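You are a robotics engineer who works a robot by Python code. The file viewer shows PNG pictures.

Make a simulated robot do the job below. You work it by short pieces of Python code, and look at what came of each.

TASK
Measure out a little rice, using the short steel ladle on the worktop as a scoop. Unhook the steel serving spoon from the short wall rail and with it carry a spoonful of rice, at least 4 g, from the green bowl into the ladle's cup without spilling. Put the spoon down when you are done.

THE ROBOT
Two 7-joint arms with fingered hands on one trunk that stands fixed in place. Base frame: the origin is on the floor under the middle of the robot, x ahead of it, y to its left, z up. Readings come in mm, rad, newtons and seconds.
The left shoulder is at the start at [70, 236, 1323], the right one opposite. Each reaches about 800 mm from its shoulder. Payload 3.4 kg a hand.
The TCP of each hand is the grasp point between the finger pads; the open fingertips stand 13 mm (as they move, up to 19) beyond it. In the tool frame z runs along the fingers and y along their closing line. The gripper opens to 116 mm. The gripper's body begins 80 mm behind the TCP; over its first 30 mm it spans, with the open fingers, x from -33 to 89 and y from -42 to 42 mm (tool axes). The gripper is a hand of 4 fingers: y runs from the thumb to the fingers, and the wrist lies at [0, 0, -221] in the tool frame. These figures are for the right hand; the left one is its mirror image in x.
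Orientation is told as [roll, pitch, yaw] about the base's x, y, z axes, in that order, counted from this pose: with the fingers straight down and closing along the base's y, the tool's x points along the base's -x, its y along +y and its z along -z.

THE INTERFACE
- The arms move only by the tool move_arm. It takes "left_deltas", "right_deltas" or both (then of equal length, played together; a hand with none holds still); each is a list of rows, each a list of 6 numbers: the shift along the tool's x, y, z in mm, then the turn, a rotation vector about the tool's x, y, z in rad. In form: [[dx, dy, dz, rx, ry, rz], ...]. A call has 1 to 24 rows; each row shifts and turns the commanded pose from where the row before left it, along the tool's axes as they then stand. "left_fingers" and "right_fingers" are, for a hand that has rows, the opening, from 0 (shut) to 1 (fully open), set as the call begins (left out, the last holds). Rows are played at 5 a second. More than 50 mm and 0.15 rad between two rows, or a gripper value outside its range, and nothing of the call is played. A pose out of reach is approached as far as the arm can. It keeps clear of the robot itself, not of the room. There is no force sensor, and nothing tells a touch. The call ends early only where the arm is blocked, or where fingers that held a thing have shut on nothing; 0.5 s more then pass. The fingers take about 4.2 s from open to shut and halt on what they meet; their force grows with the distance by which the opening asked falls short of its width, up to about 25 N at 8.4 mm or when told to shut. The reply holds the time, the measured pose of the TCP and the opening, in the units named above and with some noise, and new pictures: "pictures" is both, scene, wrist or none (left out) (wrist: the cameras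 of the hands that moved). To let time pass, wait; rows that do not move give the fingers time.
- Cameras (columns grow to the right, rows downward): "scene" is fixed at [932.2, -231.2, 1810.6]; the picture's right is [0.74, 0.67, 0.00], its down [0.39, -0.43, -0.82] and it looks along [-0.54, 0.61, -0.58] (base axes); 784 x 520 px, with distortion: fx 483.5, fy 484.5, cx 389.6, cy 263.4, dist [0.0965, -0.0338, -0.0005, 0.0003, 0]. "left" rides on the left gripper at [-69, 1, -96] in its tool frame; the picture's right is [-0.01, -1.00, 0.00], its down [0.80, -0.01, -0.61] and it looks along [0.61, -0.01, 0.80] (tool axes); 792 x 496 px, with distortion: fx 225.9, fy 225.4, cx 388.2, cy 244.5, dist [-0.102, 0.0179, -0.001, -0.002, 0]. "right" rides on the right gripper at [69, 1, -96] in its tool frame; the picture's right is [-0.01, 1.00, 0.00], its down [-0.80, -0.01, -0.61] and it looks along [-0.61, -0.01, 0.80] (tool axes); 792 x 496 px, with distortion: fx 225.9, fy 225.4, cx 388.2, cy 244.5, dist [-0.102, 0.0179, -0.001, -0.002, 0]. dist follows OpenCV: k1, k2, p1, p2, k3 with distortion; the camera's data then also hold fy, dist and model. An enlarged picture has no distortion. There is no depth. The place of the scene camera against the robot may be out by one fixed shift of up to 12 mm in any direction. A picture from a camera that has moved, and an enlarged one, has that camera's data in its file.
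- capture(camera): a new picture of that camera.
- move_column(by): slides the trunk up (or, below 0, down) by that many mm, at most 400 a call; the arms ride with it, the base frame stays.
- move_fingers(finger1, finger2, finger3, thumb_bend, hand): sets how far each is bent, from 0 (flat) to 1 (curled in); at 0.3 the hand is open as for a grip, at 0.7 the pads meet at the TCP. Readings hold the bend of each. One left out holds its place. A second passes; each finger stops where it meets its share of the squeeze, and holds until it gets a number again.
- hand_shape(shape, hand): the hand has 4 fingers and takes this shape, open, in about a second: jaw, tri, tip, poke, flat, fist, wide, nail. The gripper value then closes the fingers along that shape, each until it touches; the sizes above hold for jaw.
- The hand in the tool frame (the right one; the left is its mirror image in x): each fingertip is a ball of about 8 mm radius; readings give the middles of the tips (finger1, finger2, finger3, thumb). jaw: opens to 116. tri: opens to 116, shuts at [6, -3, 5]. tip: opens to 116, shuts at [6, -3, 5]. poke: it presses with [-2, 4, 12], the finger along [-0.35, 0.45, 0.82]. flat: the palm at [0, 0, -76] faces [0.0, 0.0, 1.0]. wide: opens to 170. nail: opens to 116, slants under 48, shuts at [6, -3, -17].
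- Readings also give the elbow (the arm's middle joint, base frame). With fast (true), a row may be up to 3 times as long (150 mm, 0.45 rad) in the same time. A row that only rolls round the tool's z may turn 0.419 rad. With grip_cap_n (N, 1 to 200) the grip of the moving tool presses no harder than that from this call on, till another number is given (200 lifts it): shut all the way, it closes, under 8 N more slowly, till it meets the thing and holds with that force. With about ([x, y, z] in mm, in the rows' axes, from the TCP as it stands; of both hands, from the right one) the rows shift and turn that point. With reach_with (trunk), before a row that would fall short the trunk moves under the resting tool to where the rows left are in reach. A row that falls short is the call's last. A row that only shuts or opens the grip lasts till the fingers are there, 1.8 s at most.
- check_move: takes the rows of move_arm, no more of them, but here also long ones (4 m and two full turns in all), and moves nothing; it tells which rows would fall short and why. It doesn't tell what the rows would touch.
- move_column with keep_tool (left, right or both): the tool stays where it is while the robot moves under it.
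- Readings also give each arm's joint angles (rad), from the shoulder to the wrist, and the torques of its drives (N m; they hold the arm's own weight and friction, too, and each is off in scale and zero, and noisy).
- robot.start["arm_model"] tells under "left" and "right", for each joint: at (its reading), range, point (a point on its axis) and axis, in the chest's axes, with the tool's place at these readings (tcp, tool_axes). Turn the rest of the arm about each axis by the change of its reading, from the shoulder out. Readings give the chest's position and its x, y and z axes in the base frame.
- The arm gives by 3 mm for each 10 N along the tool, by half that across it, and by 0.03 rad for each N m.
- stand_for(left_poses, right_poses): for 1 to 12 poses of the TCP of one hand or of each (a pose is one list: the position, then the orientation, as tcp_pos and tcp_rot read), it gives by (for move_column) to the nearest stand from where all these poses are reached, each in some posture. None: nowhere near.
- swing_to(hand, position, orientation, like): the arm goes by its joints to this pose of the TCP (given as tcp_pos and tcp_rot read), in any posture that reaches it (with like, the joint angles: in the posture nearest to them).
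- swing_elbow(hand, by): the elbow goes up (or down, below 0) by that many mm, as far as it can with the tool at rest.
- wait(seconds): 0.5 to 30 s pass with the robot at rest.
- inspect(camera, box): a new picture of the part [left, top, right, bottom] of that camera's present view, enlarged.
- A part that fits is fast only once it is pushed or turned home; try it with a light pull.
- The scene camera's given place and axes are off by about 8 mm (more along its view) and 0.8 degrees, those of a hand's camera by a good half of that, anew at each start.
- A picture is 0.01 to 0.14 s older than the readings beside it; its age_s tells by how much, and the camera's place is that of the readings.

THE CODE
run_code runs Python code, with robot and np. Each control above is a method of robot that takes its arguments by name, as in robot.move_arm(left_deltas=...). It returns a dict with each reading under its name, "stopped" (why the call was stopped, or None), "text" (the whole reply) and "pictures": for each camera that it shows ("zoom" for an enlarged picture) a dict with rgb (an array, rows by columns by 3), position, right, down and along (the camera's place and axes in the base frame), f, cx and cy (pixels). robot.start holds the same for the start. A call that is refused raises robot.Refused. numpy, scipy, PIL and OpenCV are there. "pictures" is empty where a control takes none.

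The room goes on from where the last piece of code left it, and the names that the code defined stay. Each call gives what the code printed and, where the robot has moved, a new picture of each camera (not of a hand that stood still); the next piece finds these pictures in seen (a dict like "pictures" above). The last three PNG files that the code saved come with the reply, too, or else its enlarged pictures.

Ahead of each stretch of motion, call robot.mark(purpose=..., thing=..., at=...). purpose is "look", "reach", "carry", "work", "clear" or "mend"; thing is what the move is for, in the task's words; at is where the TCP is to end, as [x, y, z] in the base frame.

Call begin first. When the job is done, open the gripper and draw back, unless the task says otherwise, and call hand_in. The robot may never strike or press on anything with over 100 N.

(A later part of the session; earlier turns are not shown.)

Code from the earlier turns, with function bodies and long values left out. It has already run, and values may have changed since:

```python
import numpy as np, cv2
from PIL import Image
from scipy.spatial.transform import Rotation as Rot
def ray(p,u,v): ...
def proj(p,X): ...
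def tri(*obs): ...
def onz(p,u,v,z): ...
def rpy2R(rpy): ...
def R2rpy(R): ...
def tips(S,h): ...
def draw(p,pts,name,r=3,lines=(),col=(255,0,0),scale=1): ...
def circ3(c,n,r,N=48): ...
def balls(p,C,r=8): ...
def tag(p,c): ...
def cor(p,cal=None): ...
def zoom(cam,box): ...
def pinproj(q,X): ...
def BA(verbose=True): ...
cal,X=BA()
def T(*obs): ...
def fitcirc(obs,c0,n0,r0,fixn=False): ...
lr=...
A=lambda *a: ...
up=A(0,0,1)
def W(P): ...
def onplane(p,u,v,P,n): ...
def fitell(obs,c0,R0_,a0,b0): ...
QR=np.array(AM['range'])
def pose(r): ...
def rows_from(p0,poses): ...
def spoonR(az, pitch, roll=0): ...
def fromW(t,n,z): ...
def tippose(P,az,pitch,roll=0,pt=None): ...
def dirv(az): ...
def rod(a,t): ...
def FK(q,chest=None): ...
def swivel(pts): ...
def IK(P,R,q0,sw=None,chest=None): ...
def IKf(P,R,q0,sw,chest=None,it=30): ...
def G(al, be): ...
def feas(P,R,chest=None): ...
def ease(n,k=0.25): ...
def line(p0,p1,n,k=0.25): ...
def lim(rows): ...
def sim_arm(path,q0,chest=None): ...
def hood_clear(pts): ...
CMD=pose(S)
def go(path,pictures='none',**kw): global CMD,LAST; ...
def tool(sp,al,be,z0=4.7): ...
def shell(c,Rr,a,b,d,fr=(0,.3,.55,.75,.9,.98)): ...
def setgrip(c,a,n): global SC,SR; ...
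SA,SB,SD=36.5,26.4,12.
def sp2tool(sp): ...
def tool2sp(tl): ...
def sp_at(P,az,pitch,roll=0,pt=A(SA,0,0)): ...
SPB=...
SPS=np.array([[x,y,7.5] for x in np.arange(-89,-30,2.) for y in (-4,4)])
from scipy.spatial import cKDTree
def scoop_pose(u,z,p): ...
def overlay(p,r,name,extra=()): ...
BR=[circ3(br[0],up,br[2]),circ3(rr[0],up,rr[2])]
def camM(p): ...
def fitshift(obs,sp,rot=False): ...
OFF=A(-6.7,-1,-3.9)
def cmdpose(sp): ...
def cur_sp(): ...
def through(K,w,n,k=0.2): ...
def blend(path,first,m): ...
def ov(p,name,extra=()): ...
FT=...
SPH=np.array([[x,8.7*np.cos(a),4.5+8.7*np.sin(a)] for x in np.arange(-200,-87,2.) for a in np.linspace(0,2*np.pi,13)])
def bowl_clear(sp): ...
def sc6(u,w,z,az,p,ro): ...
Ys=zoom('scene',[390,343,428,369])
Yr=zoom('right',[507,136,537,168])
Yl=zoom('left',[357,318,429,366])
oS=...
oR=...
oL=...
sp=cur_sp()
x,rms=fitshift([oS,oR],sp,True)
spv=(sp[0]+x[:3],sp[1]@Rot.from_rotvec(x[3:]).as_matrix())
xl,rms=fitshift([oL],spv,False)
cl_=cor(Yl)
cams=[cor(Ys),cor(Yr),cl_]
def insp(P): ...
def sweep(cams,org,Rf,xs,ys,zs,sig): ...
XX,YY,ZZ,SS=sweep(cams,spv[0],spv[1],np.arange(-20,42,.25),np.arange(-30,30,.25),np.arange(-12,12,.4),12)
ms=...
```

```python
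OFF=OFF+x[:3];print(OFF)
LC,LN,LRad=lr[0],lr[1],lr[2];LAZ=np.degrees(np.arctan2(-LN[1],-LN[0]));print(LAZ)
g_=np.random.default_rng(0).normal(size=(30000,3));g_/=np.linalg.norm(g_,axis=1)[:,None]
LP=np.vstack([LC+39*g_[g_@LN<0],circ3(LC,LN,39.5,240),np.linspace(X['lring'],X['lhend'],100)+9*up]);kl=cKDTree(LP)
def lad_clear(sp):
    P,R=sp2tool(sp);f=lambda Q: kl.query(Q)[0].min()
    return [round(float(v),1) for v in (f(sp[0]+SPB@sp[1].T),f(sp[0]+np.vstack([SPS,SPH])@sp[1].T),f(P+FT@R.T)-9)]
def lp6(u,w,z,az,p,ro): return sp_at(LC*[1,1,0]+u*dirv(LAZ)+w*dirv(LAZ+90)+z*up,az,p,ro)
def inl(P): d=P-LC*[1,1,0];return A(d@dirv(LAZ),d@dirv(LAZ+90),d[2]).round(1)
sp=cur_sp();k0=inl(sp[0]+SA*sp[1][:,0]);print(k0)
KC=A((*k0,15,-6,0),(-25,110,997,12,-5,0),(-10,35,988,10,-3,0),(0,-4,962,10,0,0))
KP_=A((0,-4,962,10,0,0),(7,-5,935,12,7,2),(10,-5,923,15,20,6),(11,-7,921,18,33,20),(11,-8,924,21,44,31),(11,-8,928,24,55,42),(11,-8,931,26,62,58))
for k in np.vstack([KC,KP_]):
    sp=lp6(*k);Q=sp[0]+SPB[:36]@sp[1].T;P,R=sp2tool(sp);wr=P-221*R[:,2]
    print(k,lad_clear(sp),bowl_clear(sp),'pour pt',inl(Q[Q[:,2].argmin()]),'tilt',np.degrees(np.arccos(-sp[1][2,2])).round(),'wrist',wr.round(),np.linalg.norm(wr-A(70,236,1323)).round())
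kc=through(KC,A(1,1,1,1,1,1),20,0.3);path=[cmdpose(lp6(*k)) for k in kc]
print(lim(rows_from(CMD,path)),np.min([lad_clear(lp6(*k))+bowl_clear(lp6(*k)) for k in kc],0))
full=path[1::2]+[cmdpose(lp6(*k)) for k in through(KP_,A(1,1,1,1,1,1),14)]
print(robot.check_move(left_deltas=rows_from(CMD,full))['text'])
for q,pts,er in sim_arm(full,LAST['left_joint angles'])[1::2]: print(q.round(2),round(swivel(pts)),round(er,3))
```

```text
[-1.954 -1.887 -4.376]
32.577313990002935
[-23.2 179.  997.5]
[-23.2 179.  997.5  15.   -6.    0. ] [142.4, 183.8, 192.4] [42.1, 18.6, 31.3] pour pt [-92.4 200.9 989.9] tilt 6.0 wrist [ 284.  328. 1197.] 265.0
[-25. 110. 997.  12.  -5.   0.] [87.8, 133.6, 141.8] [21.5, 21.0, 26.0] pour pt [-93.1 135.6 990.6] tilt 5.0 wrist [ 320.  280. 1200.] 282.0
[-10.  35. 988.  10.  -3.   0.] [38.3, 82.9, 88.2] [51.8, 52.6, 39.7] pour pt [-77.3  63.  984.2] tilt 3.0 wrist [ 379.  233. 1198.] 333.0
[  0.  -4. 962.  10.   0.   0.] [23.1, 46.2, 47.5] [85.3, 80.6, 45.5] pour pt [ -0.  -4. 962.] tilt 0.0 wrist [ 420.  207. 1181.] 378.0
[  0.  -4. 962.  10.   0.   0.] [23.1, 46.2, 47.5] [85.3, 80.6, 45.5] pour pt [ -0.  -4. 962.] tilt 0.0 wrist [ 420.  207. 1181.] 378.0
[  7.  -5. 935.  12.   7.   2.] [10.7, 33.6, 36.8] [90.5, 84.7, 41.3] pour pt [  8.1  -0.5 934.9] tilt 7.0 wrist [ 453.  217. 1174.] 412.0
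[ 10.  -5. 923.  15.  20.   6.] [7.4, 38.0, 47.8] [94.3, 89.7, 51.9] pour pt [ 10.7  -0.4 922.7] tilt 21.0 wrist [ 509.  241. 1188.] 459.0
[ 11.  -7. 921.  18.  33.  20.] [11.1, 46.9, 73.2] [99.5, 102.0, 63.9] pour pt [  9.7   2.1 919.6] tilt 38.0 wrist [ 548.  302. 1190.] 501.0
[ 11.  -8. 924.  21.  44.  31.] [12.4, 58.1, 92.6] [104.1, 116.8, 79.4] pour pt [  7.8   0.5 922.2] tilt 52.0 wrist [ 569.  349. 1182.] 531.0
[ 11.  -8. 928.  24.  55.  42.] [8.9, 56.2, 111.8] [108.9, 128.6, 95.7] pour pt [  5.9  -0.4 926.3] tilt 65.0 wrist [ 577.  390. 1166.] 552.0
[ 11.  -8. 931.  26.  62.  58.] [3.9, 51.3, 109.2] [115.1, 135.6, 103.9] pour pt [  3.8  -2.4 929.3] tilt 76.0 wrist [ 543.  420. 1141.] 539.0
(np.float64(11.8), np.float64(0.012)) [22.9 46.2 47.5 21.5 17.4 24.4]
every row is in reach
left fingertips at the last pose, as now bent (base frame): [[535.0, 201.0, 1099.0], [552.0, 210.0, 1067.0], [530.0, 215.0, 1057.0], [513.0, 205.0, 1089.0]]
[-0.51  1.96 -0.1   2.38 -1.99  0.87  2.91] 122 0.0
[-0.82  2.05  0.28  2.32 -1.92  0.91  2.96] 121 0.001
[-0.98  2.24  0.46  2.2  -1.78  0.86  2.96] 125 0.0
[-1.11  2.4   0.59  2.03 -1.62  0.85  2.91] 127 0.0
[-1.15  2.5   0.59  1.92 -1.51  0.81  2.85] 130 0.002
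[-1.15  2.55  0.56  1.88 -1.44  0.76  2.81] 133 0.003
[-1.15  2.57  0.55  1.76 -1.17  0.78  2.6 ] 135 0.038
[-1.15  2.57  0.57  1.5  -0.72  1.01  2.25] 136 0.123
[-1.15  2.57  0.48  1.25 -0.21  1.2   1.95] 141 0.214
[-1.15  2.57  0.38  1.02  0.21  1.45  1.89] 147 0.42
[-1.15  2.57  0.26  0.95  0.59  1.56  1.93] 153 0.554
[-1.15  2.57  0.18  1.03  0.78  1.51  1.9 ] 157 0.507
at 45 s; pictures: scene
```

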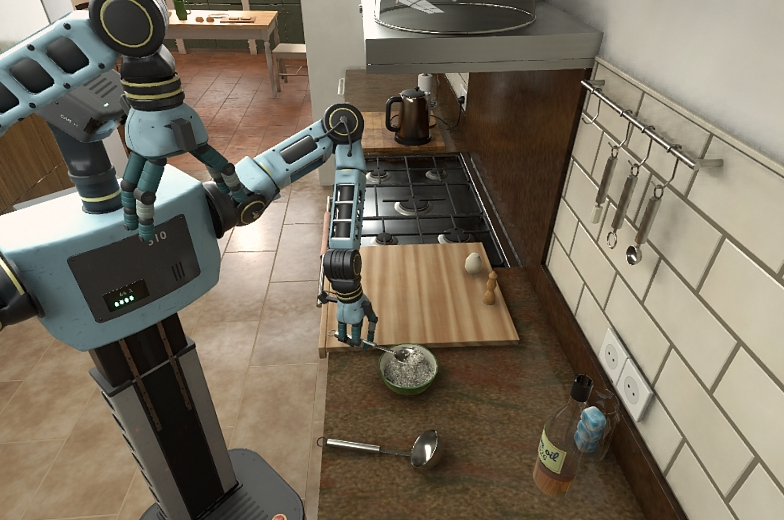

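```python
def margins(poses,sws=(120,105,90,75,60,45,30)):
    q0=np.array(LAST['left_joint angles']);qs={}
    q=q0
    for sw in sws: q,_=IKf(*CMD,q,sw);qs[sw]=q
    for P,R in poses:
        o=[]
        for sw in sws:
            q,ok=IKf(P,R,qs[sw],sw);qs[sw]=q;m=np.minimum(q-QR[:,0],QR[:,1]-q);o.append('%5.2f(%d)'%(m.min(),m.argmin()+1) if ok else '   --   ')
        print(' '.join(o))
KC=A((*k0,15,-6,0),(-25,110,997,8,-5,0),(-10,35,988,4,-3,0),(0,-4,962,3,0,0))
KP_=A((0,-4,962,3,0,0),(6,-7,935,5,7,2),(9,-7,924,10,20,7),(10,-8,921,15,33,20),(11,-8,924,20,44,31),(11,-8,928,24,54,44),(9,-9,931,26,58,62))
margins([cmdpose(lp6(*k)) for k in np.vstack([KC,KP_[1:]])])
print([lad_clear(lp6(*k)) for k in KP_])
kc=through(KC,A(1,1,1,1,1,1),22,0.3);path=[cmdpose(lp6(*k)) for k in kc]
print(lim(rows_from(CMD,path)),np.min([lad_clear(lp6(*k))+bowl_clear(lp6(*k)) for k in kc],0))
print(robot.check_move(left_deltas=rows_from(CMD,path))['text'])
```

```text
0.11(4)  0.11(4) -0.07(3) -0.29(3) -0.33(3) -0.32(3) -0.29(3)
 0.18(7)  0.12(1) -1.37(3) -0.80(3) -0.65(3) -0.56(3) -0.49(3)
 0.07(1) -0.26(1) -2.09(3) -1.47(3) -1.11(3) -0.90(3) -0.75(3)
-0.10(1) -0.39(1) -2.16(3) -1.68(3) -1.32(3) -1.07(3) -0.88(3)
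-0.18(1) -0.44(1) -2.15(3) -1.72(3) -1.37(3) -1.11(3) -0.91(3)
-0.22(1) -0.45(1) -2.13(3) -1.75(3) -1.42(3) -1.15(3) -0.92(3)
-0.30(1) -0.49(1) -2.09(3) -1.74(3) -1.41(3) -1.13(3) -0.89(3)
-0.39(1) -0.55(1) -2.07(3) -1.73(3) -1.41(3) -1.13(3) -0.96(1)
-0.47(1) -0.62(1) -2.03(3) -1.69(3) -1.37(3) -1.09(3) -0.97(1)
-0.46(1) -0.69(1) -1.91(3) -1.52(3) -1.19(3) -0.91(3) -0.70(1)
[[20.8, 52.9, 59.5], [9.5, 38.5, 47.4], [8.0, 39.4, 53.5], [10.9, 46.6, 74.1], [12.6, 57.9, 93.1], [9.1, 56.7, 111.8], [7.2, 55.2, 112.3]]
(np.float64(10.3), np.float64(0.02)) [20.8 52.9 59.5 21.4 16.3 21.1]
every row is in reach
left fingertips at the last pose, as now bent (base frame): [[409.0, 222.0, 960.0], [447.0, 223.0, 962.0], [446.0, 248.0, 962.0], [409.0, 247.0, 961.0]]
at 45 s; pictures: scene
```

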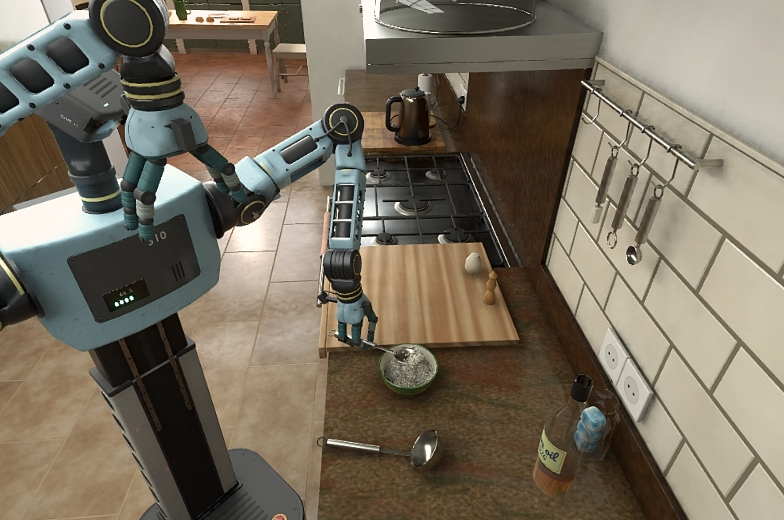

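```python
poses=[cmdpose(lp6(*k)) for k in np.vstack([KC,KP_[1:]])]
for P,R in poses:
    o=[]
    for sw in (110,90,75,60,45,30):
        q,err,s_=IK(P,R,A(.4,.7,-.6,1.8,-1.8,1.4,2.4),sw);m=np.minimum(q-QR[:,0],QR[:,1]-q);o.append('%5.2f(%d)@%3d'%(m.min(),m.argmin()+1,s_) if err<3e-3 else '     --     ')
    print(' '.join(o))
print(robot.check_move(left_deltas=rows_from(CMD,path+[poses[-3],poses[-1]]))['text'])
print(robot.check_move(left_deltas=rows_from(CMD,[poses[3],poses[-3],poses[-1]]))['text'])
print(robot.check_move(left_deltas=rows_from(CMD,[poses[-3],poses[-1]]))['text'])
p_,R__,pts,_=FK(np.array(LAST['left_joint angles']));print(p_,pts[3],swivel(pts))
```

```text
0.00(1)@ 93  0.11(4)@ 89  0.11(4)@ 74  0.11(4)@ 59  0.11(4)@ 45  0.08(6)@ 30
 0.00(3)@104  0.18(4)@ 89  0.18(4)@ 75  0.18(4)@ 60  0.16(6)@ 45  0.04(6)@ 30
 0.25(3)@109  0.38(7)@ 89  0.38(4)@ 74  0.30(6)@ 60  0.14(6)@ 45  0.02(6)@ 30
 0.34(7)@109  0.41(7)@ 89  0.48(6)@ 74  0.31(6)@ 60  0.16(6)@ 45  0.05(6)@ 30
 0.44(3)@109  0.49(7)@ 89  0.46(6)@ 74  0.28(6)@ 60  0.13(6)@ 45  0.01(6)@ 30
 0.51(3)@109  0.53(6)@ 89  0.36(6)@ 74  0.19(6)@ 59  0.03(6)@ 45  0.00(6)@ 41
 0.57(3)@109  0.47(6)@ 89  0.33(6)@ 74  0.19(6)@ 59  0.04(6)@ 45  0.00(6)@ 40
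 0.51(6)@109  0.41(6)@ 89  0.31(6)@ 74  0.20(6)@ 59  0.08(6)@ 44  0.00(6)@ 34
 0.50(6)@109  0.43(6)@ 89  0.36(6)@ 74  0.27(6)@ 59  0.17(6)@ 44  0.07(6)@ 30
 0.66(3)@109  0.61(7)@ 89  0.49(7)@ 74  0.39(7)@ 59  0.33(7)@ 44  0.28(7)@ 30
every row is in reach
left fingertips at the last pose, as now bent (base frame): [[524.0, 194.0, 1094.0], [543.0, 205.0, 1063.0], [521.0, 208.0, 1051.0], [503.0, 198.0, 1081.0]]
every row is in reach
left fingertips at the last pose, as now bent (base frame): [[524.0, 195.0, 1094.0], [543.0, 205.0, 1063.0], [521.0, 208.0, 1051.0], [503.0, 198.0, 1081.0]]
every row is in reach
left fingertips at the last pose, as now bent (base frame): [[524.0, 195.0, 1094.0], [543.0, 205.0, 1063.0], [521.0, 208.0, 1051.0], [503.0, 198.0, 1081.0]]
[313.41535756 342.601181   984.91534984] [ 135.19415507  485.88406677 1418.42432293] 127.71804307863702
at 45 s; pictures: scene
```

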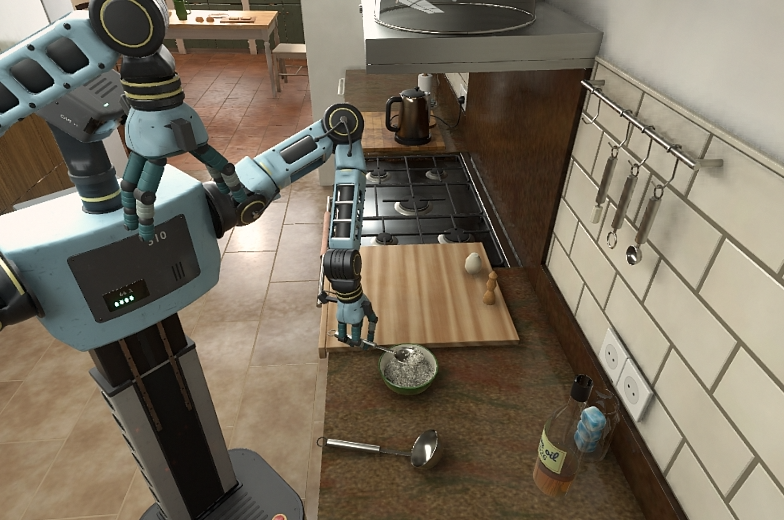

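```python
robot.mark(purpose='carry',thing='spoonful of rice',at=path[-1][0].round().tolist())
r=robot.swing_elbow(hand='left',by=-185);LAST=r;print(r['text']);print(pose(r)[0]-CMD[0])
Zu=zoom('scene',[360,320,450,400]);Zv=zoom('left',[330,270,462,375])
ov(Zu,'a.png',BR[:1]);Image.fromarray(Zv['rgb']).save('b.png')
```

```text
time: 47.6
left_tcp_pos: [315.6, 343.7, 984.3]
left_tcp_rot: [-0.026, 0.149, -2.884]
left_finger_gap: 11.8
left_shape: jaw
left_bend: [0.68, 0.67, 0.68, 0.66]
left_fingertips: [[-19.4, 11.3, 3.8], [19.9, 12.7, 3.7], [18.6, -12.0, 3.9], [-17.7, -12.1, 4.0]]
left_joint angles: [1.569, 1.688, -2.059, 2.414, -2.105, 1.206, 2.669]
left_joint torques: [5.75, 0.74, 3.88, 1.44, -0.24, -0.11, 0.09]
left_elbow: [61.2, 509.9, 1311.2]
left hand out of reach, approached as far as the arm can: row 1
right_tcp_pos: [349.2, 12.0, 1497.3]
right_tcp_rot: [0.001, 0.0, -0.001]
right_finger_gap: 116.0
right_shape: jaw
right_bend: [0.3, 0.3, 0.3, 0.3]
right_fingertips: [[19.3, 65.7, 5.0], [-19.7, 66.3, 4.6], [-19.2, -66.0, 4.7], [19.6, -65.6, 5.8]]
right_joint angles: [2.714, -0.017, -1.92, 0.92, -0.44, 2.009, 2.566]
right_joint torques: [10.69, 5.39, 2.83, -5.16, 0.05, -0.03, -0.02]
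right_elbow: [190.0, -204.5, 1568.8]
trunk travel left (down, up): [-830.0, 110.0]
chest position: [2.4, 3.7, 1322.9]
chest axes: [[1.0, 0.0, -0.0017], [0.0, 1.0, -0.0017], [0.0017, 0.0017, 1.0]]
[-1.30031834  0.02913933  0.92022283]
at 48 s; pictures: scene, a.png, b.png
```

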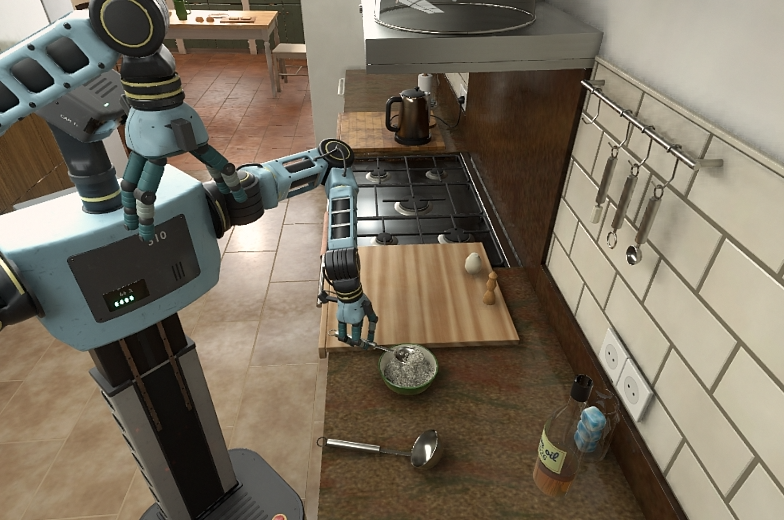

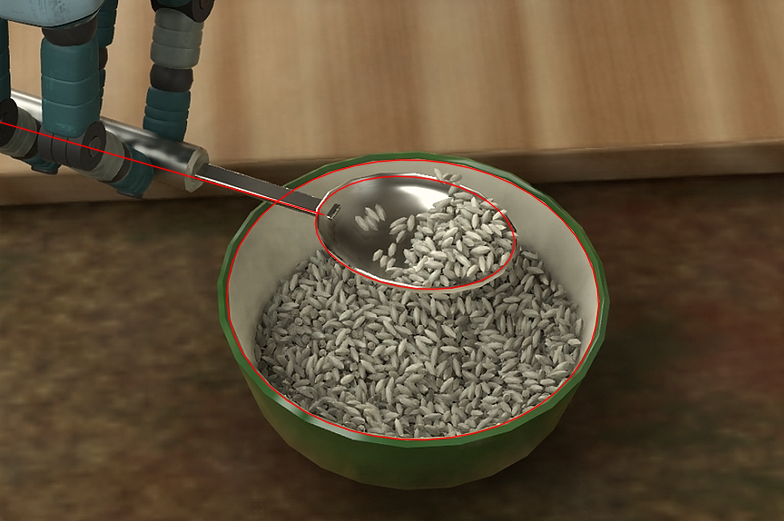

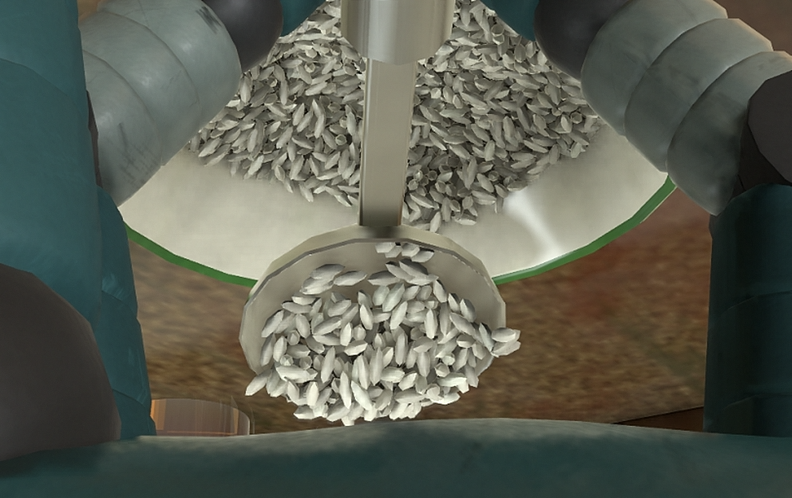

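```python
full=path+poses[4:]
sm=sim_arm(full,LAST['left_joint angles'])
for q,pts,er in sm[::3]: print(q.round(2),round(swivel(pts)),round(er,3))
chk=robot.check_move(left_deltas=rows_from(CMD,path+[poses[-3],poses[-1]]))['text'];print(chk)
LR_=[circ3(LC,LN,LRad)]
if chk.startswith('every') and max(s[2] for s in sm)<0.005:
    robot.mark(purpose='carry',thing='spoonful of rice',at=path[-1][0].round().tolist())
    r=go(path)
    Zu=zoom('scene',[370,400,460,480]);Zv=zoom('left',[310,250,480,375]);Zw=zoom('right',[425,140,515,215])
    ov(Zu,'a.png',LR_);ov(Zv,'b.png',LR_);ov(Zw,'c.png',LR_)
```

```text
[ 1.57  1.67 -2.06  2.4  -2.1   1.19  2.66] 98 0.0
[ 1.57  1.62 -2.06  2.38 -2.08  1.19  2.66] 98 0.0
[ 1.58  1.52 -2.05  2.35 -2.05  1.2   2.67] 98 0.001
[ 1.59  1.4  -2.04  2.3  -2.01  1.2   2.69] 99 0.0
[ 1.59  1.26 -2.02  2.21 -1.95  1.2   2.69] 100 0.0
[ 1.58  1.14 -1.99  2.11 -1.88  1.19  2.68] 101 0.0
[ 1.56  1.03 -1.98  2.   -1.83  1.18  2.66] 102 0.001
[ 1.54  0.98 -1.98  1.94 -1.8   1.17  2.64] 102 0.0
[ 1.44  0.78 -1.78  1.23 -0.97  1.45  2.26] 101 0.0
[ 1.14  0.96 -1.51  1.15 -0.32  1.25  2.34] 96 0.0
every row is in reach
left fingertips at the last pose, as now bent (base frame): [[524.0, 194.0, 1094.0], [543.0, 205.0, 1063.0], [521.0, 208.0, 1051.0], [503.0, 198.0, 1081.0]]
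rows 22 (np.float64(10.3), np.float64(0.02))
t 52.4 stopped None pos [426.1 236.1 965.3] err [-2.5  0.7  0.4] [-0.0019 -0.0022  0.0002] gap 11.8
q [1.58, 0.984, -2.016, 1.965, -1.805, 1.161, 2.66] elbow [244.5, 447.7, 1312.7] chest [3.0, 1.6, 1324.0] 
tips [[-19.4, 11.3, 3.8], [19.1, 11.9, 4.5], [18.6, -12.0, 3.9], [-17.7, -12.1, 4.0]] [0.68, 0.67, 0.67, 0.66] 
tq [12.69, 0.11, 4.72, 0.2, -0.22, -0.08, 0.13]
at 52 s; pictures: scene, left, a.png, b.png, c.png
```

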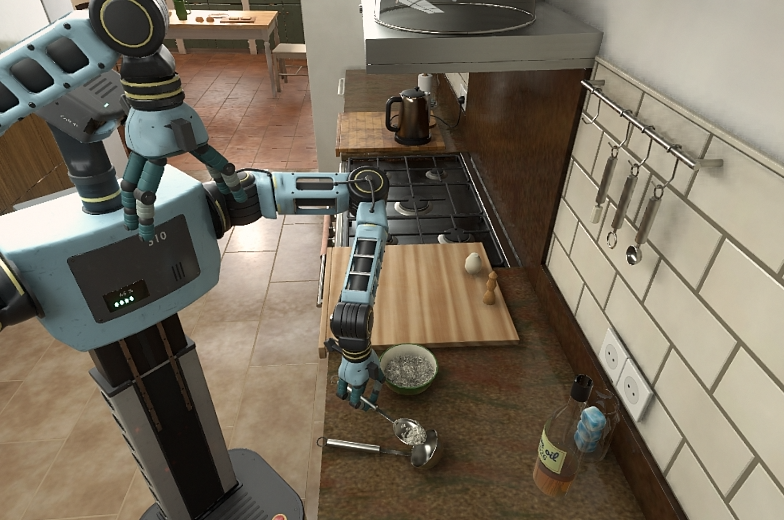

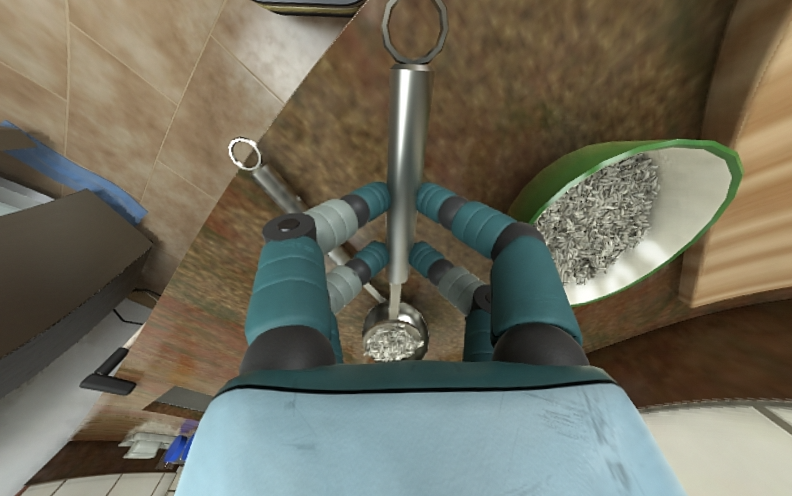

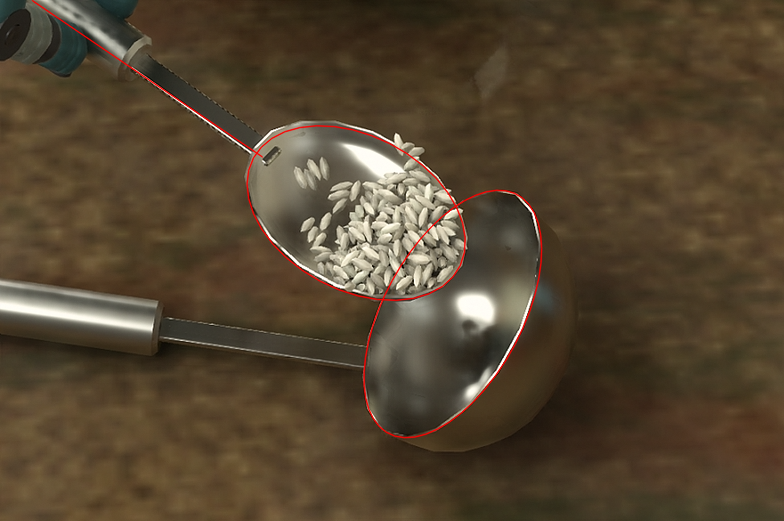

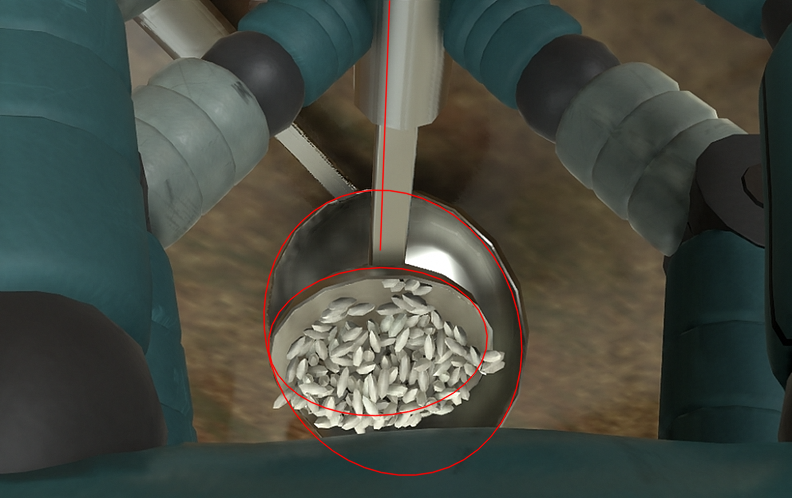

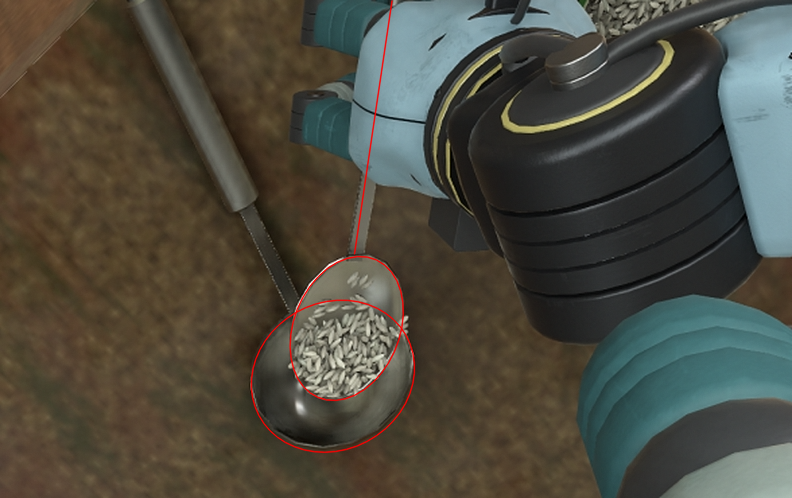

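```python
KA=A((0,-4,962,3,0,0),(7,-7,937,5,5,1),(10,-7,925,10,19,6),(11,-7,921,15,33,17))
ks=through(KA,A(1,1,1,.6,1.3,1),20,0.2);path=[cmdpose(lp6(*k)) for k in ks];print(np.min([lad_clear(lp6(*k)) for k in ks],0))
chk=robot.check_move(left_deltas=rows_from(CMD,path+poses[-3:]))['text'];print(chk)
if chk.startswith('every'):
    robot.mark(purpose='work',thing="rice into the ladle's cup",at=path[-1][0].round().tolist())
    r=go(path)
    Zu=zoom('scene',[380,410,460,480]);Zv=zoom('left',[325,270,465,375]);Zw=zoom('right',[430,160,500,220])
```

```text
[ 7.8 36.6 45.2]
every row is in reach
left fingertips at the last pose, as now bent (base frame): [[524.0, 194.0, 1094.0], [543.0, 205.0, 1062.0], [521.0, 208.0, 1051.0], [503.0, 198.0, 1082.0]]
rows 20 (np.float64(7.4), np.float64(0.067))
t 56.8 stopped None pos [ 470.   211.6 1013. ] err [ 0.3  0.3 -0.1] [ 0.0034  0.0001 -0.0025] gap 11.8
q [1.463, 0.764, -1.799, 1.248, -0.997, 1.475, 2.29] elbow [286.6, 405.8, 1292.9] chest [3.4, 1.7, 1324.2] 
tips [[-19.4, 11.3, 3.8], [19.1, 11.9, 4.5], [18.6, -12.0, 3.9], [-17.7, -12.1, 4.0]] [0.68, 0.67, 0.67, 0.66] 
tq [16.36, 0.62, 4.84, -0.56, 0.67, 0.39, 0.07]
at 58 s; pictures: scene, left, 122_zoom.png, 123_zoom.png, 124_zoom.png
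```

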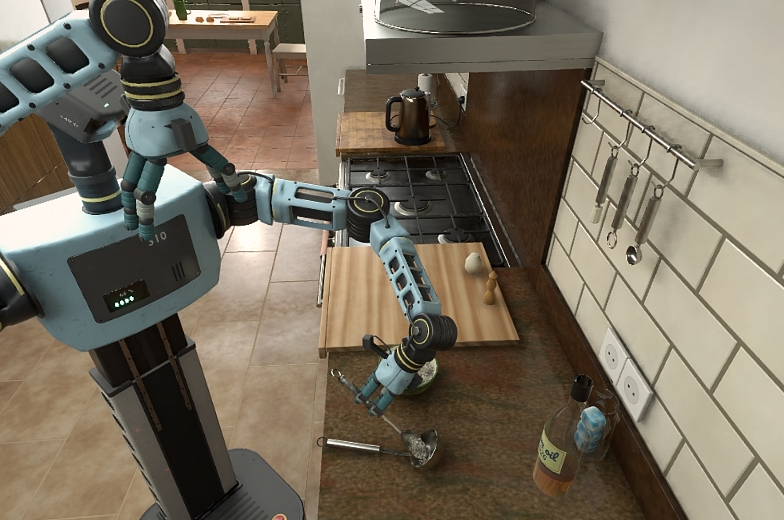

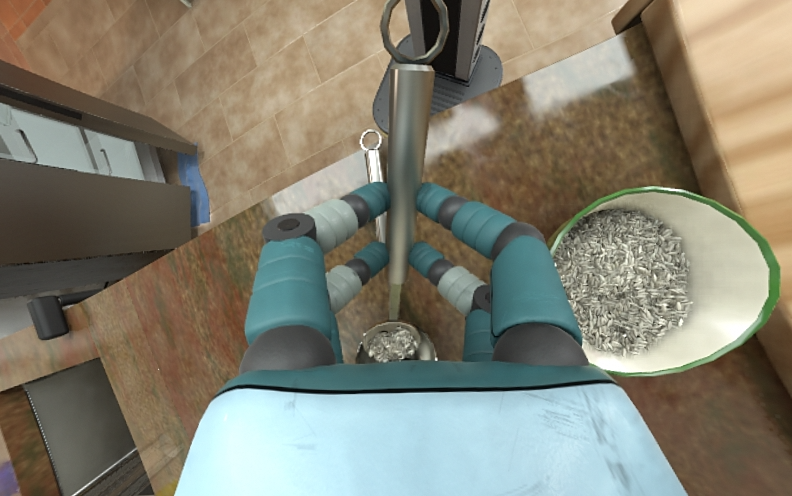

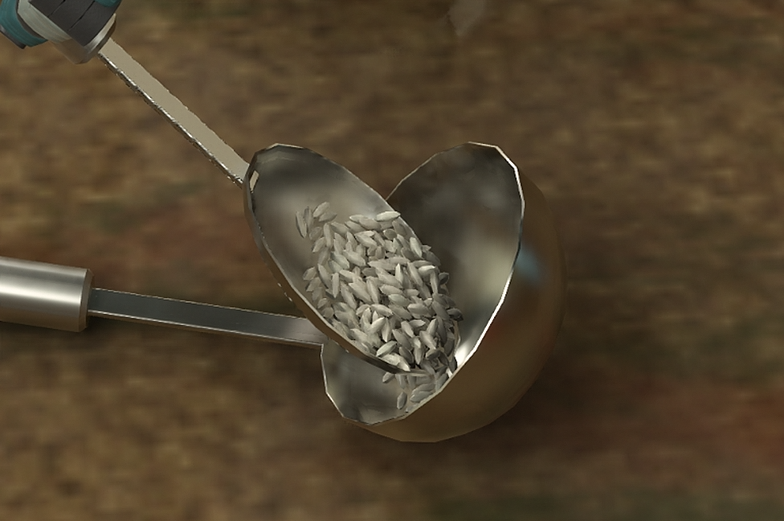

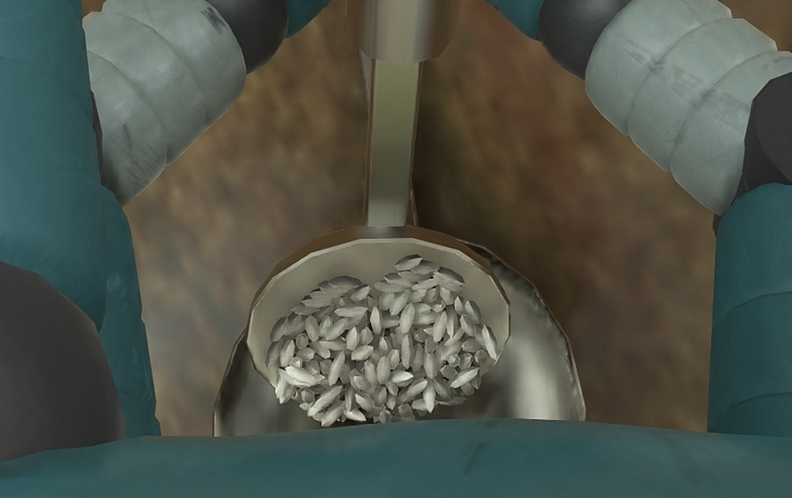

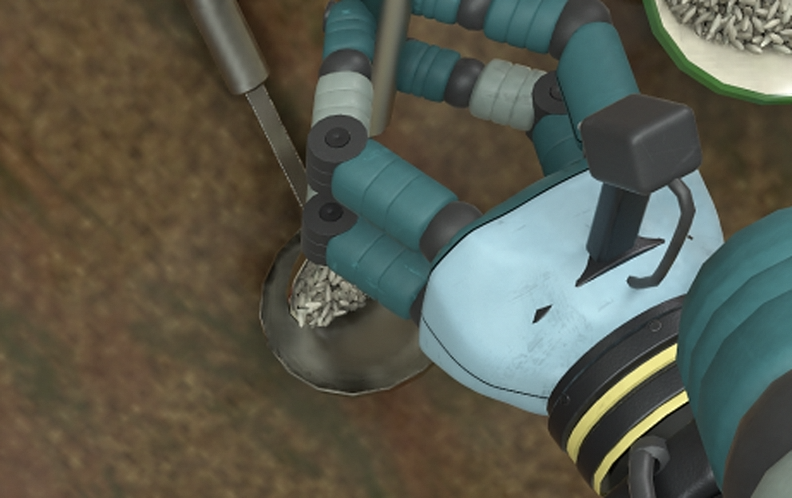

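```python
KB=A((11,-7,921,15,33,17),(13,-8,922,20,44,31),(12,-8,925,24,52,45),(11,-9,927,26,55,62))
KB2=A((11,-9,927,26,55,62),(10,-10,929,26,56,95))
ks=through(KB,A(1,1,1,.6,1.3,1),22,0.15);path=[cmdpose(lp6(*k)) for k in ks];print(np.min([lad_clear(lp6(*k)) for k in ks],0),lad_clear(lp6(*KB2[1])))
for k in np.vstack([KB,KB2[1:]]):
    sp=lp6(*k);Q=sp[0]+SPB[:36]@sp[1].T;print(inl(Q[Q[:,2].argmin()]),np.degrees(np.arccos(-sp[1][2,2])).round())
chk=robot.check_move(left_deltas=rows_from(CMD,path+[cmdpose(lp6(*KB2[1]))]))['text'];print(chk)
if chk.startswith('every'):
    robot.mark(purpose='work',thing="rice into the ladle's cup",at=path[-1][0].round().tolist())
    r=go(path)
    Zu=zoom('scene',[380,410,460,480]);Zv=zoom('left',[325,270,465,375]);Zw=zoom('right',[430,160,500,220])
    ov(Zu,'a.png',LR_);Image.fromarray(Zv['rgb']).save('b.png');ov(Zw,'c.png',LR_)
```

```text
[ 7.3 46.1 74.7] [8.7, 52.2, 99.9]
[ 10.5   2.2 920. ] 37.0
[ 10.    0.6 920.2] 52.0
[  6.6  -0.7 922.8] 64.0
[  3.7  -3.9 924.2] 74.0
[ -3.7  -9.6 925.7] 93.0
every row is in reach
left fingertips at the last pose, as now bent (base frame): [[522.0, 199.0, 1092.0], [540.0, 210.0, 1060.0], [523.0, 200.0, 1047.0], [504.0, 189.0, 1077.0]]
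rows 22 (np.float64(5.2), np.float64(0.054))
t 62.4 stopped None pos [ 517.9  203.2 1064.2] err [-1.7 -0.1 -0.6] [ 0.0029  0.006  -0.0011] gap 11.9
q [1.126, 1.002, -1.503, 1.229, -0.347, 1.192, 2.306] elbow [226.0, 452.7, 1250.8] chest [3.1, 2.0, 1324.2] 
tips [[-19.4, 11.3, 3.8], [19.1, 11.9, 4.5], [18.6, -12.0, 3.9], [-19.3, -12.7, 4.0]] [0.68, 0.67, 0.67, 0.66] 
tq [14.31, 2.64, 5.03, 0.92, 1.12, 0.25, 0.06]
at 63 s; pictures: scene, left, a.png, b.png, c.png
```

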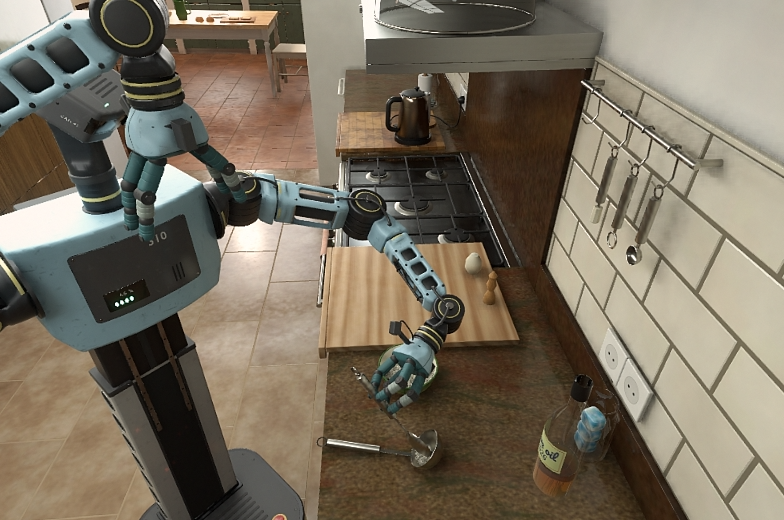

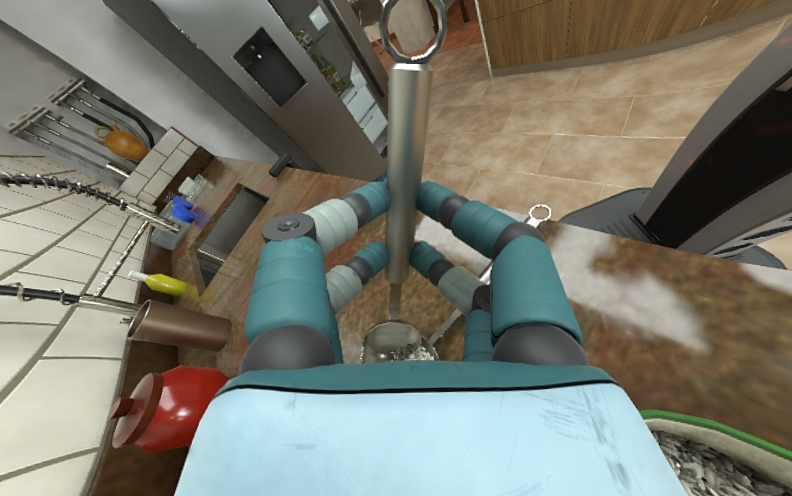

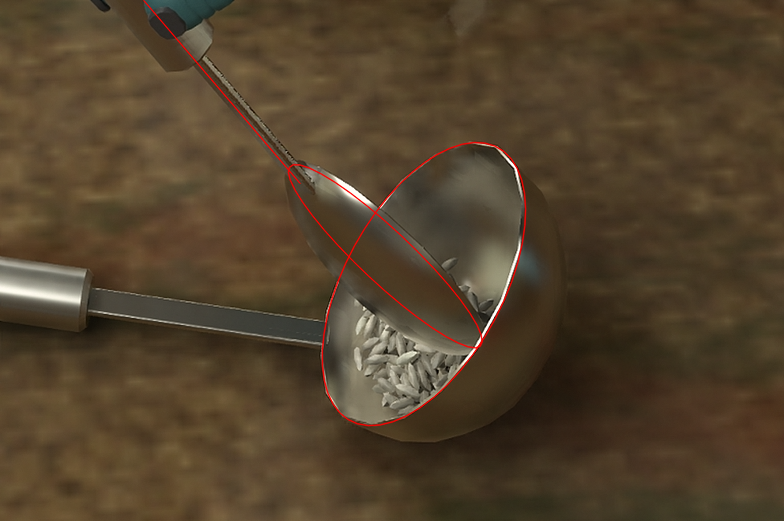

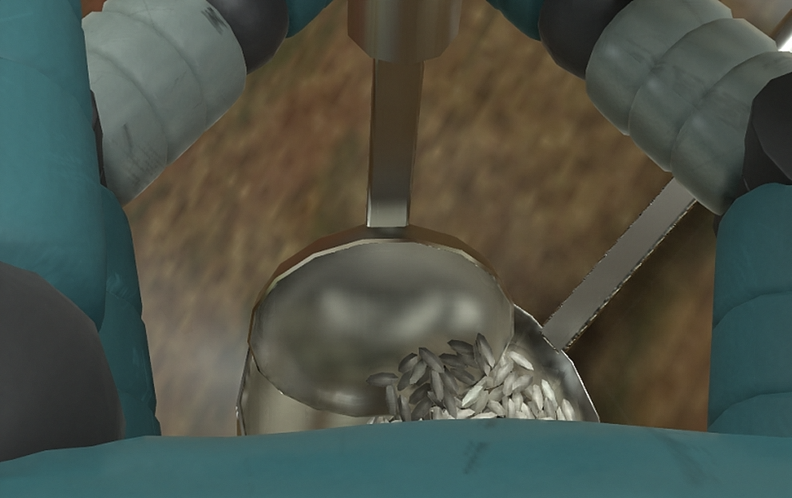

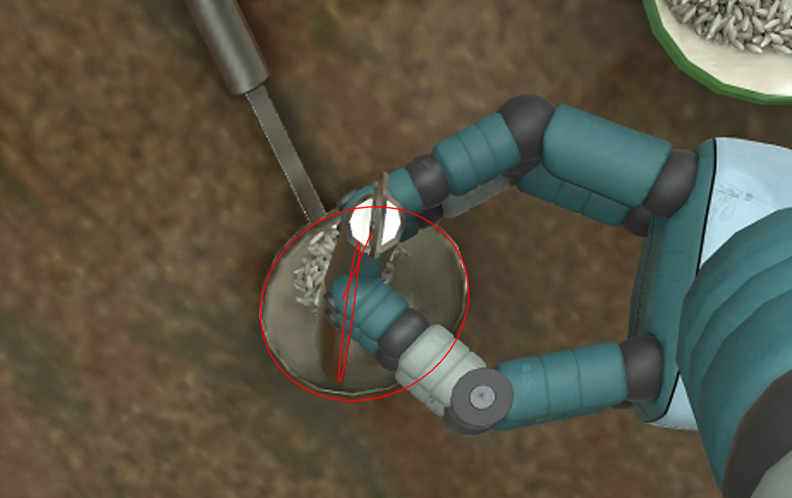

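```python
for k in A((11,-9,927,26,55,62),(15,-6,927,25,53,80),(18,-4,928,24,51,95),(19,-3,929,24,50,112),(18,-3,927,15,52,112)):
    sp=lp6(*k);Q=sp[0]+SPB[:36]@sp[1].T;P,R=sp2tool(sp)
    body=P+np.array([[x_,y_,z_] for x_ in (-33,33,70) for y_ in (-45,45) for z_ in (-80,-150,-221,-270)])@R.T
    print(k,lad_clear(sp),inl(Q[Q[:,2].argmin()]),np.degrees(np.arccos(-sp[1][2,2])).round(),'wrist',(P-221*R[:,2]).round(),'body low',body[:,2].min().round())
```

```text
[ 11.  -9. 927.  26.  55.  62.] [7.3, 53.5, 109.7] [  3.7  -3.9 924.2] 74.0 wrist [ 507.  411. 1131.] body low 1007.0
[ 15.  -6. 927.  25.  53.  80.] [7.5, 50.7, 102.1] [  2.1  -2.  923.1] 84.0 wrist [ 449.  414. 1092.] body low 988.0
[ 18.  -4. 928.  24.  51.  95.] [6.0, 48.8, 92.4] [  4.7  -3.2 923.5] 93.0 wrist [ 406.  403. 1054.] body low 971.0
[ 19.  -3. 929.  24.  50. 112.] [5.6, 47.9, 83.7] [  5.9  -6.  924.9] 104.0 wrist [ 366.  371. 1012.] body low 922.0
[ 18.  -3. 927.  15.  52. 112.] [4.6, 46.3, 93.3] [  4.4  -3.9 923.3] 103.0 wrist [ 389.  407. 1016.] body low 926.0
at 63 s; pictures: none, as the robot has not moved
```

```python
KD=A((11,-9,927,26,55,62),(14,-5,928,24,55,78),(15,-2,929,23,55.5,93))
ks=through(KD,A(1,1,1,.6,1.3,1),11,0.2);path=[cmdpose(lp6(*k)) for k in ks];cl=np.min([lad_clear(lp6(*k)) for k in ks],0);print(cl)
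P,R=sp2tool(lp6(*KD[-1]));body=P+np.array([[x_,y_,z_] for x_ in (-33,33,70) for y_ in (-45,45) for z_ in (-80,-150,-221,-270)])@R.T;print(body[:,2].min())
chk=robot.check_move(left_deltas=rows_from(CMD,path))['text'];print(chk)
if chk.startswith('every') and cl[0]>3.5 and body[:,2].min()>980:
    robot.mark(purpose='work',thing="rice into the ladle's cup",at=path[-1][0].round().tolist())
    r=go(path)
    Zu=zoom('scene',[380,410,460,480]);Zv=zoom('left',[325,270,465,375]);Zw=zoom('right',[430,160,500,220])
    ov(Zu,'a.png',LR_);Image.fromarray(Zv['rgb']).save('b.png');ov(Zw,'c.png',LR_)
```

```text
[  6.   49.2 104.6]
982.2633941599099
every row is in reach
left fingertips at the last pose, as now bent (base frame): [[518.0, 211.0, 1091.0], [537.0, 221.0, 1060.0], [520.0, 213.0, 1046.0], [500.0, 203.0, 1077.0]]
rows 11 (np.float64(1.8), np.float64(0.056))
t 65.1 stopped None pos [ 517.7  217.5 1067.3] err [-1.1  1.1 -0.7] [ 0.0058  0.0037 -0.0005] gap 11.9
q [0.744, 1.176, -1.299, 1.501, 0.157, 0.871, 1.868] elbow [164.5, 476.1, 1232.7] chest [2.6, 2.1, 1324.2] 
tips [[-19.4, 11.3, 3.8], [19.1, 11.9, 4.5], [18.6, -12.0, 3.9], [-18.0, -12.7, 3.9]] [0.68, 0.67, 0.67, 0.66] 
tq [11.1, 4.44, 5.18, 1.16, 0.79, 0.78, 0.08]
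at 65 s; pictures: scene, left, a.png, b.png, c.png
```

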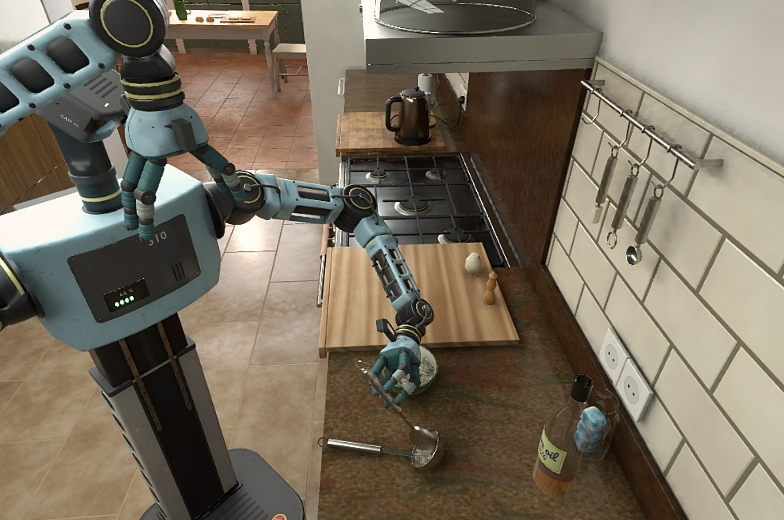

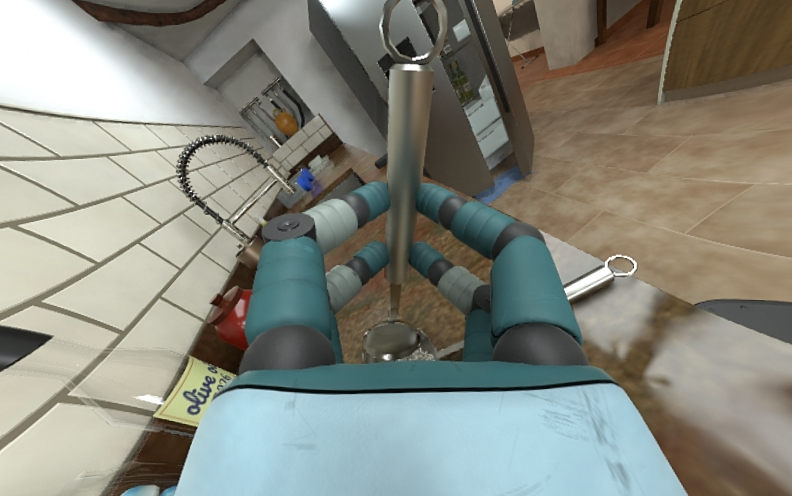

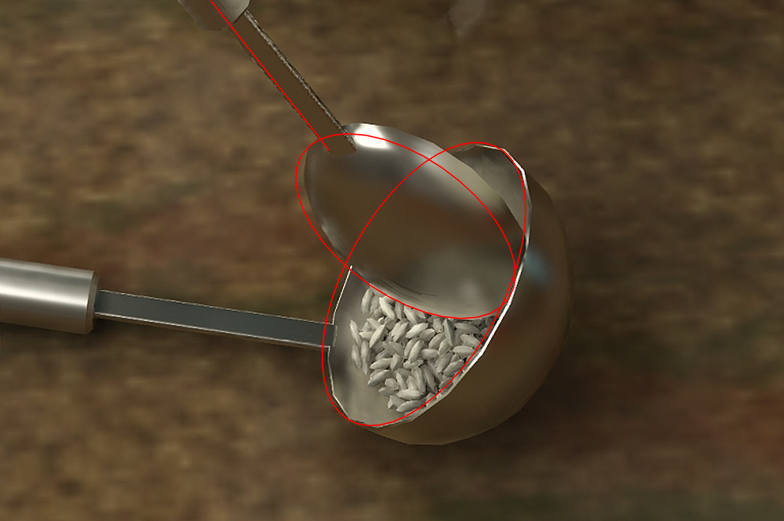

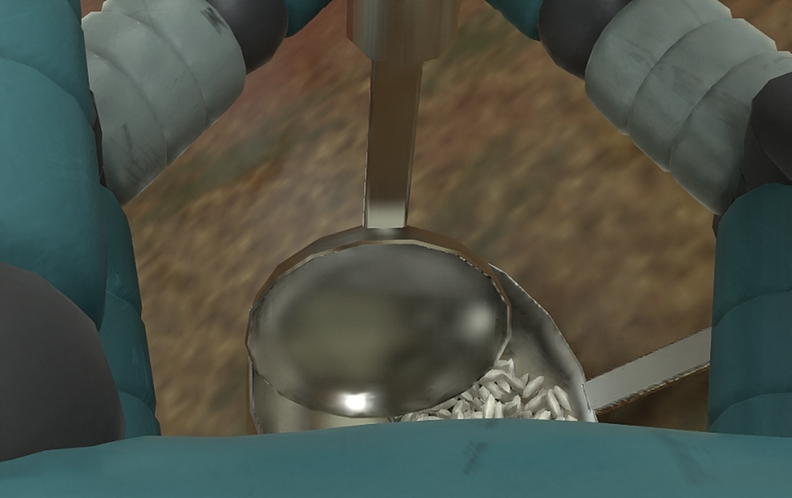

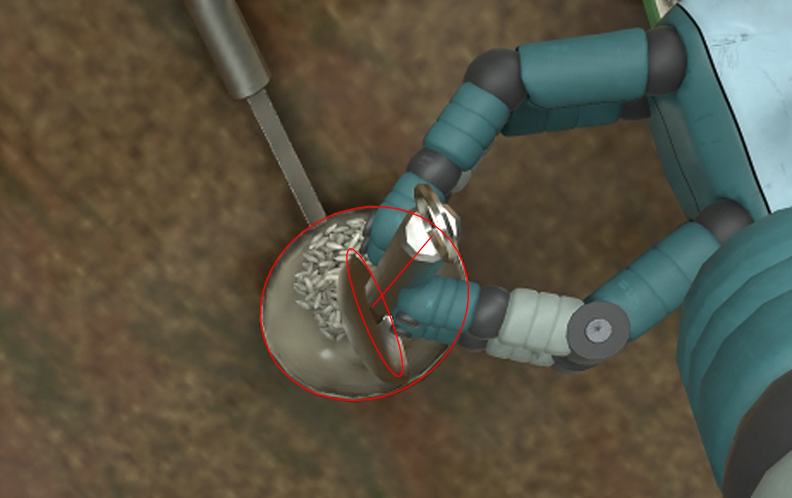

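```python
KE=A((15,-2,929,23,55.5,93),(3,-2,939,23,55,90),(-16,3,962,22,51,78),(-36,18,992,20,42,55))
ks=through(KE,A(1,1,1,.3,.3,.3),10,0.3);path=[cmdpose(lp6(*k)) for k in ks];print([lad_clear(lp6(*k))[0] for k in ks])
chk=robot.check_move(left_deltas=rows_from(CMD,path))['text'];print(chk)
if chk.startswith('every'):
    robot.mark(purpose='carry',thing='steel serving spoon',at=path[-1][0].round().tolist())
    r=go(path)
    Ls=zoom('scene',[400,425,452,472]);Ll=zoom('left',[310,260,460,375]);Lr=zoom('right',[443,178,480,211])
```

```text
[7.1, 11.3, 17.3, 24.8, 33.1, 41.4, 49.6, 56.6, 61.2, 63.5]
every row is in reach
left fingertips at the last pose, as now bent (base frame): [[429.0, 186.0, 1123.0], [455.0, 197.0, 1099.0], [438.0, 206.0, 1084.0], [412.0, 196.0, 1107.0]]
rows 10 (np.float64(12.5), np.float64(0.125))
t 68.0 stopped None pos [ 433.8  198.7 1105.3] err [-1.6 -1.7  0.2] [0.0024 0.004  0.0001] gap 11.9
q [1.141, 1.288, -1.403, 1.716, -0.599, 1.148, 2.358] elbow [163.9, 488.9, 1284.4] chest [2.7, 2.1, 1324.2] 
tips [[-19.4, 11.3, 3.8], [19.1, 11.9, 4.5], [18.6, -12.0, 3.9], [-18.0, -12.7, 3.9]] [0.68, 0.67, 0.67, 0.66] 
tq [11.97, 2.52, 5.31, 0.4, 0.9, 0.11, 0.13]
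at 68 s; pictures: scene, left, 140_zoom.png, 141_zoom.png, 142_zoom.png
```

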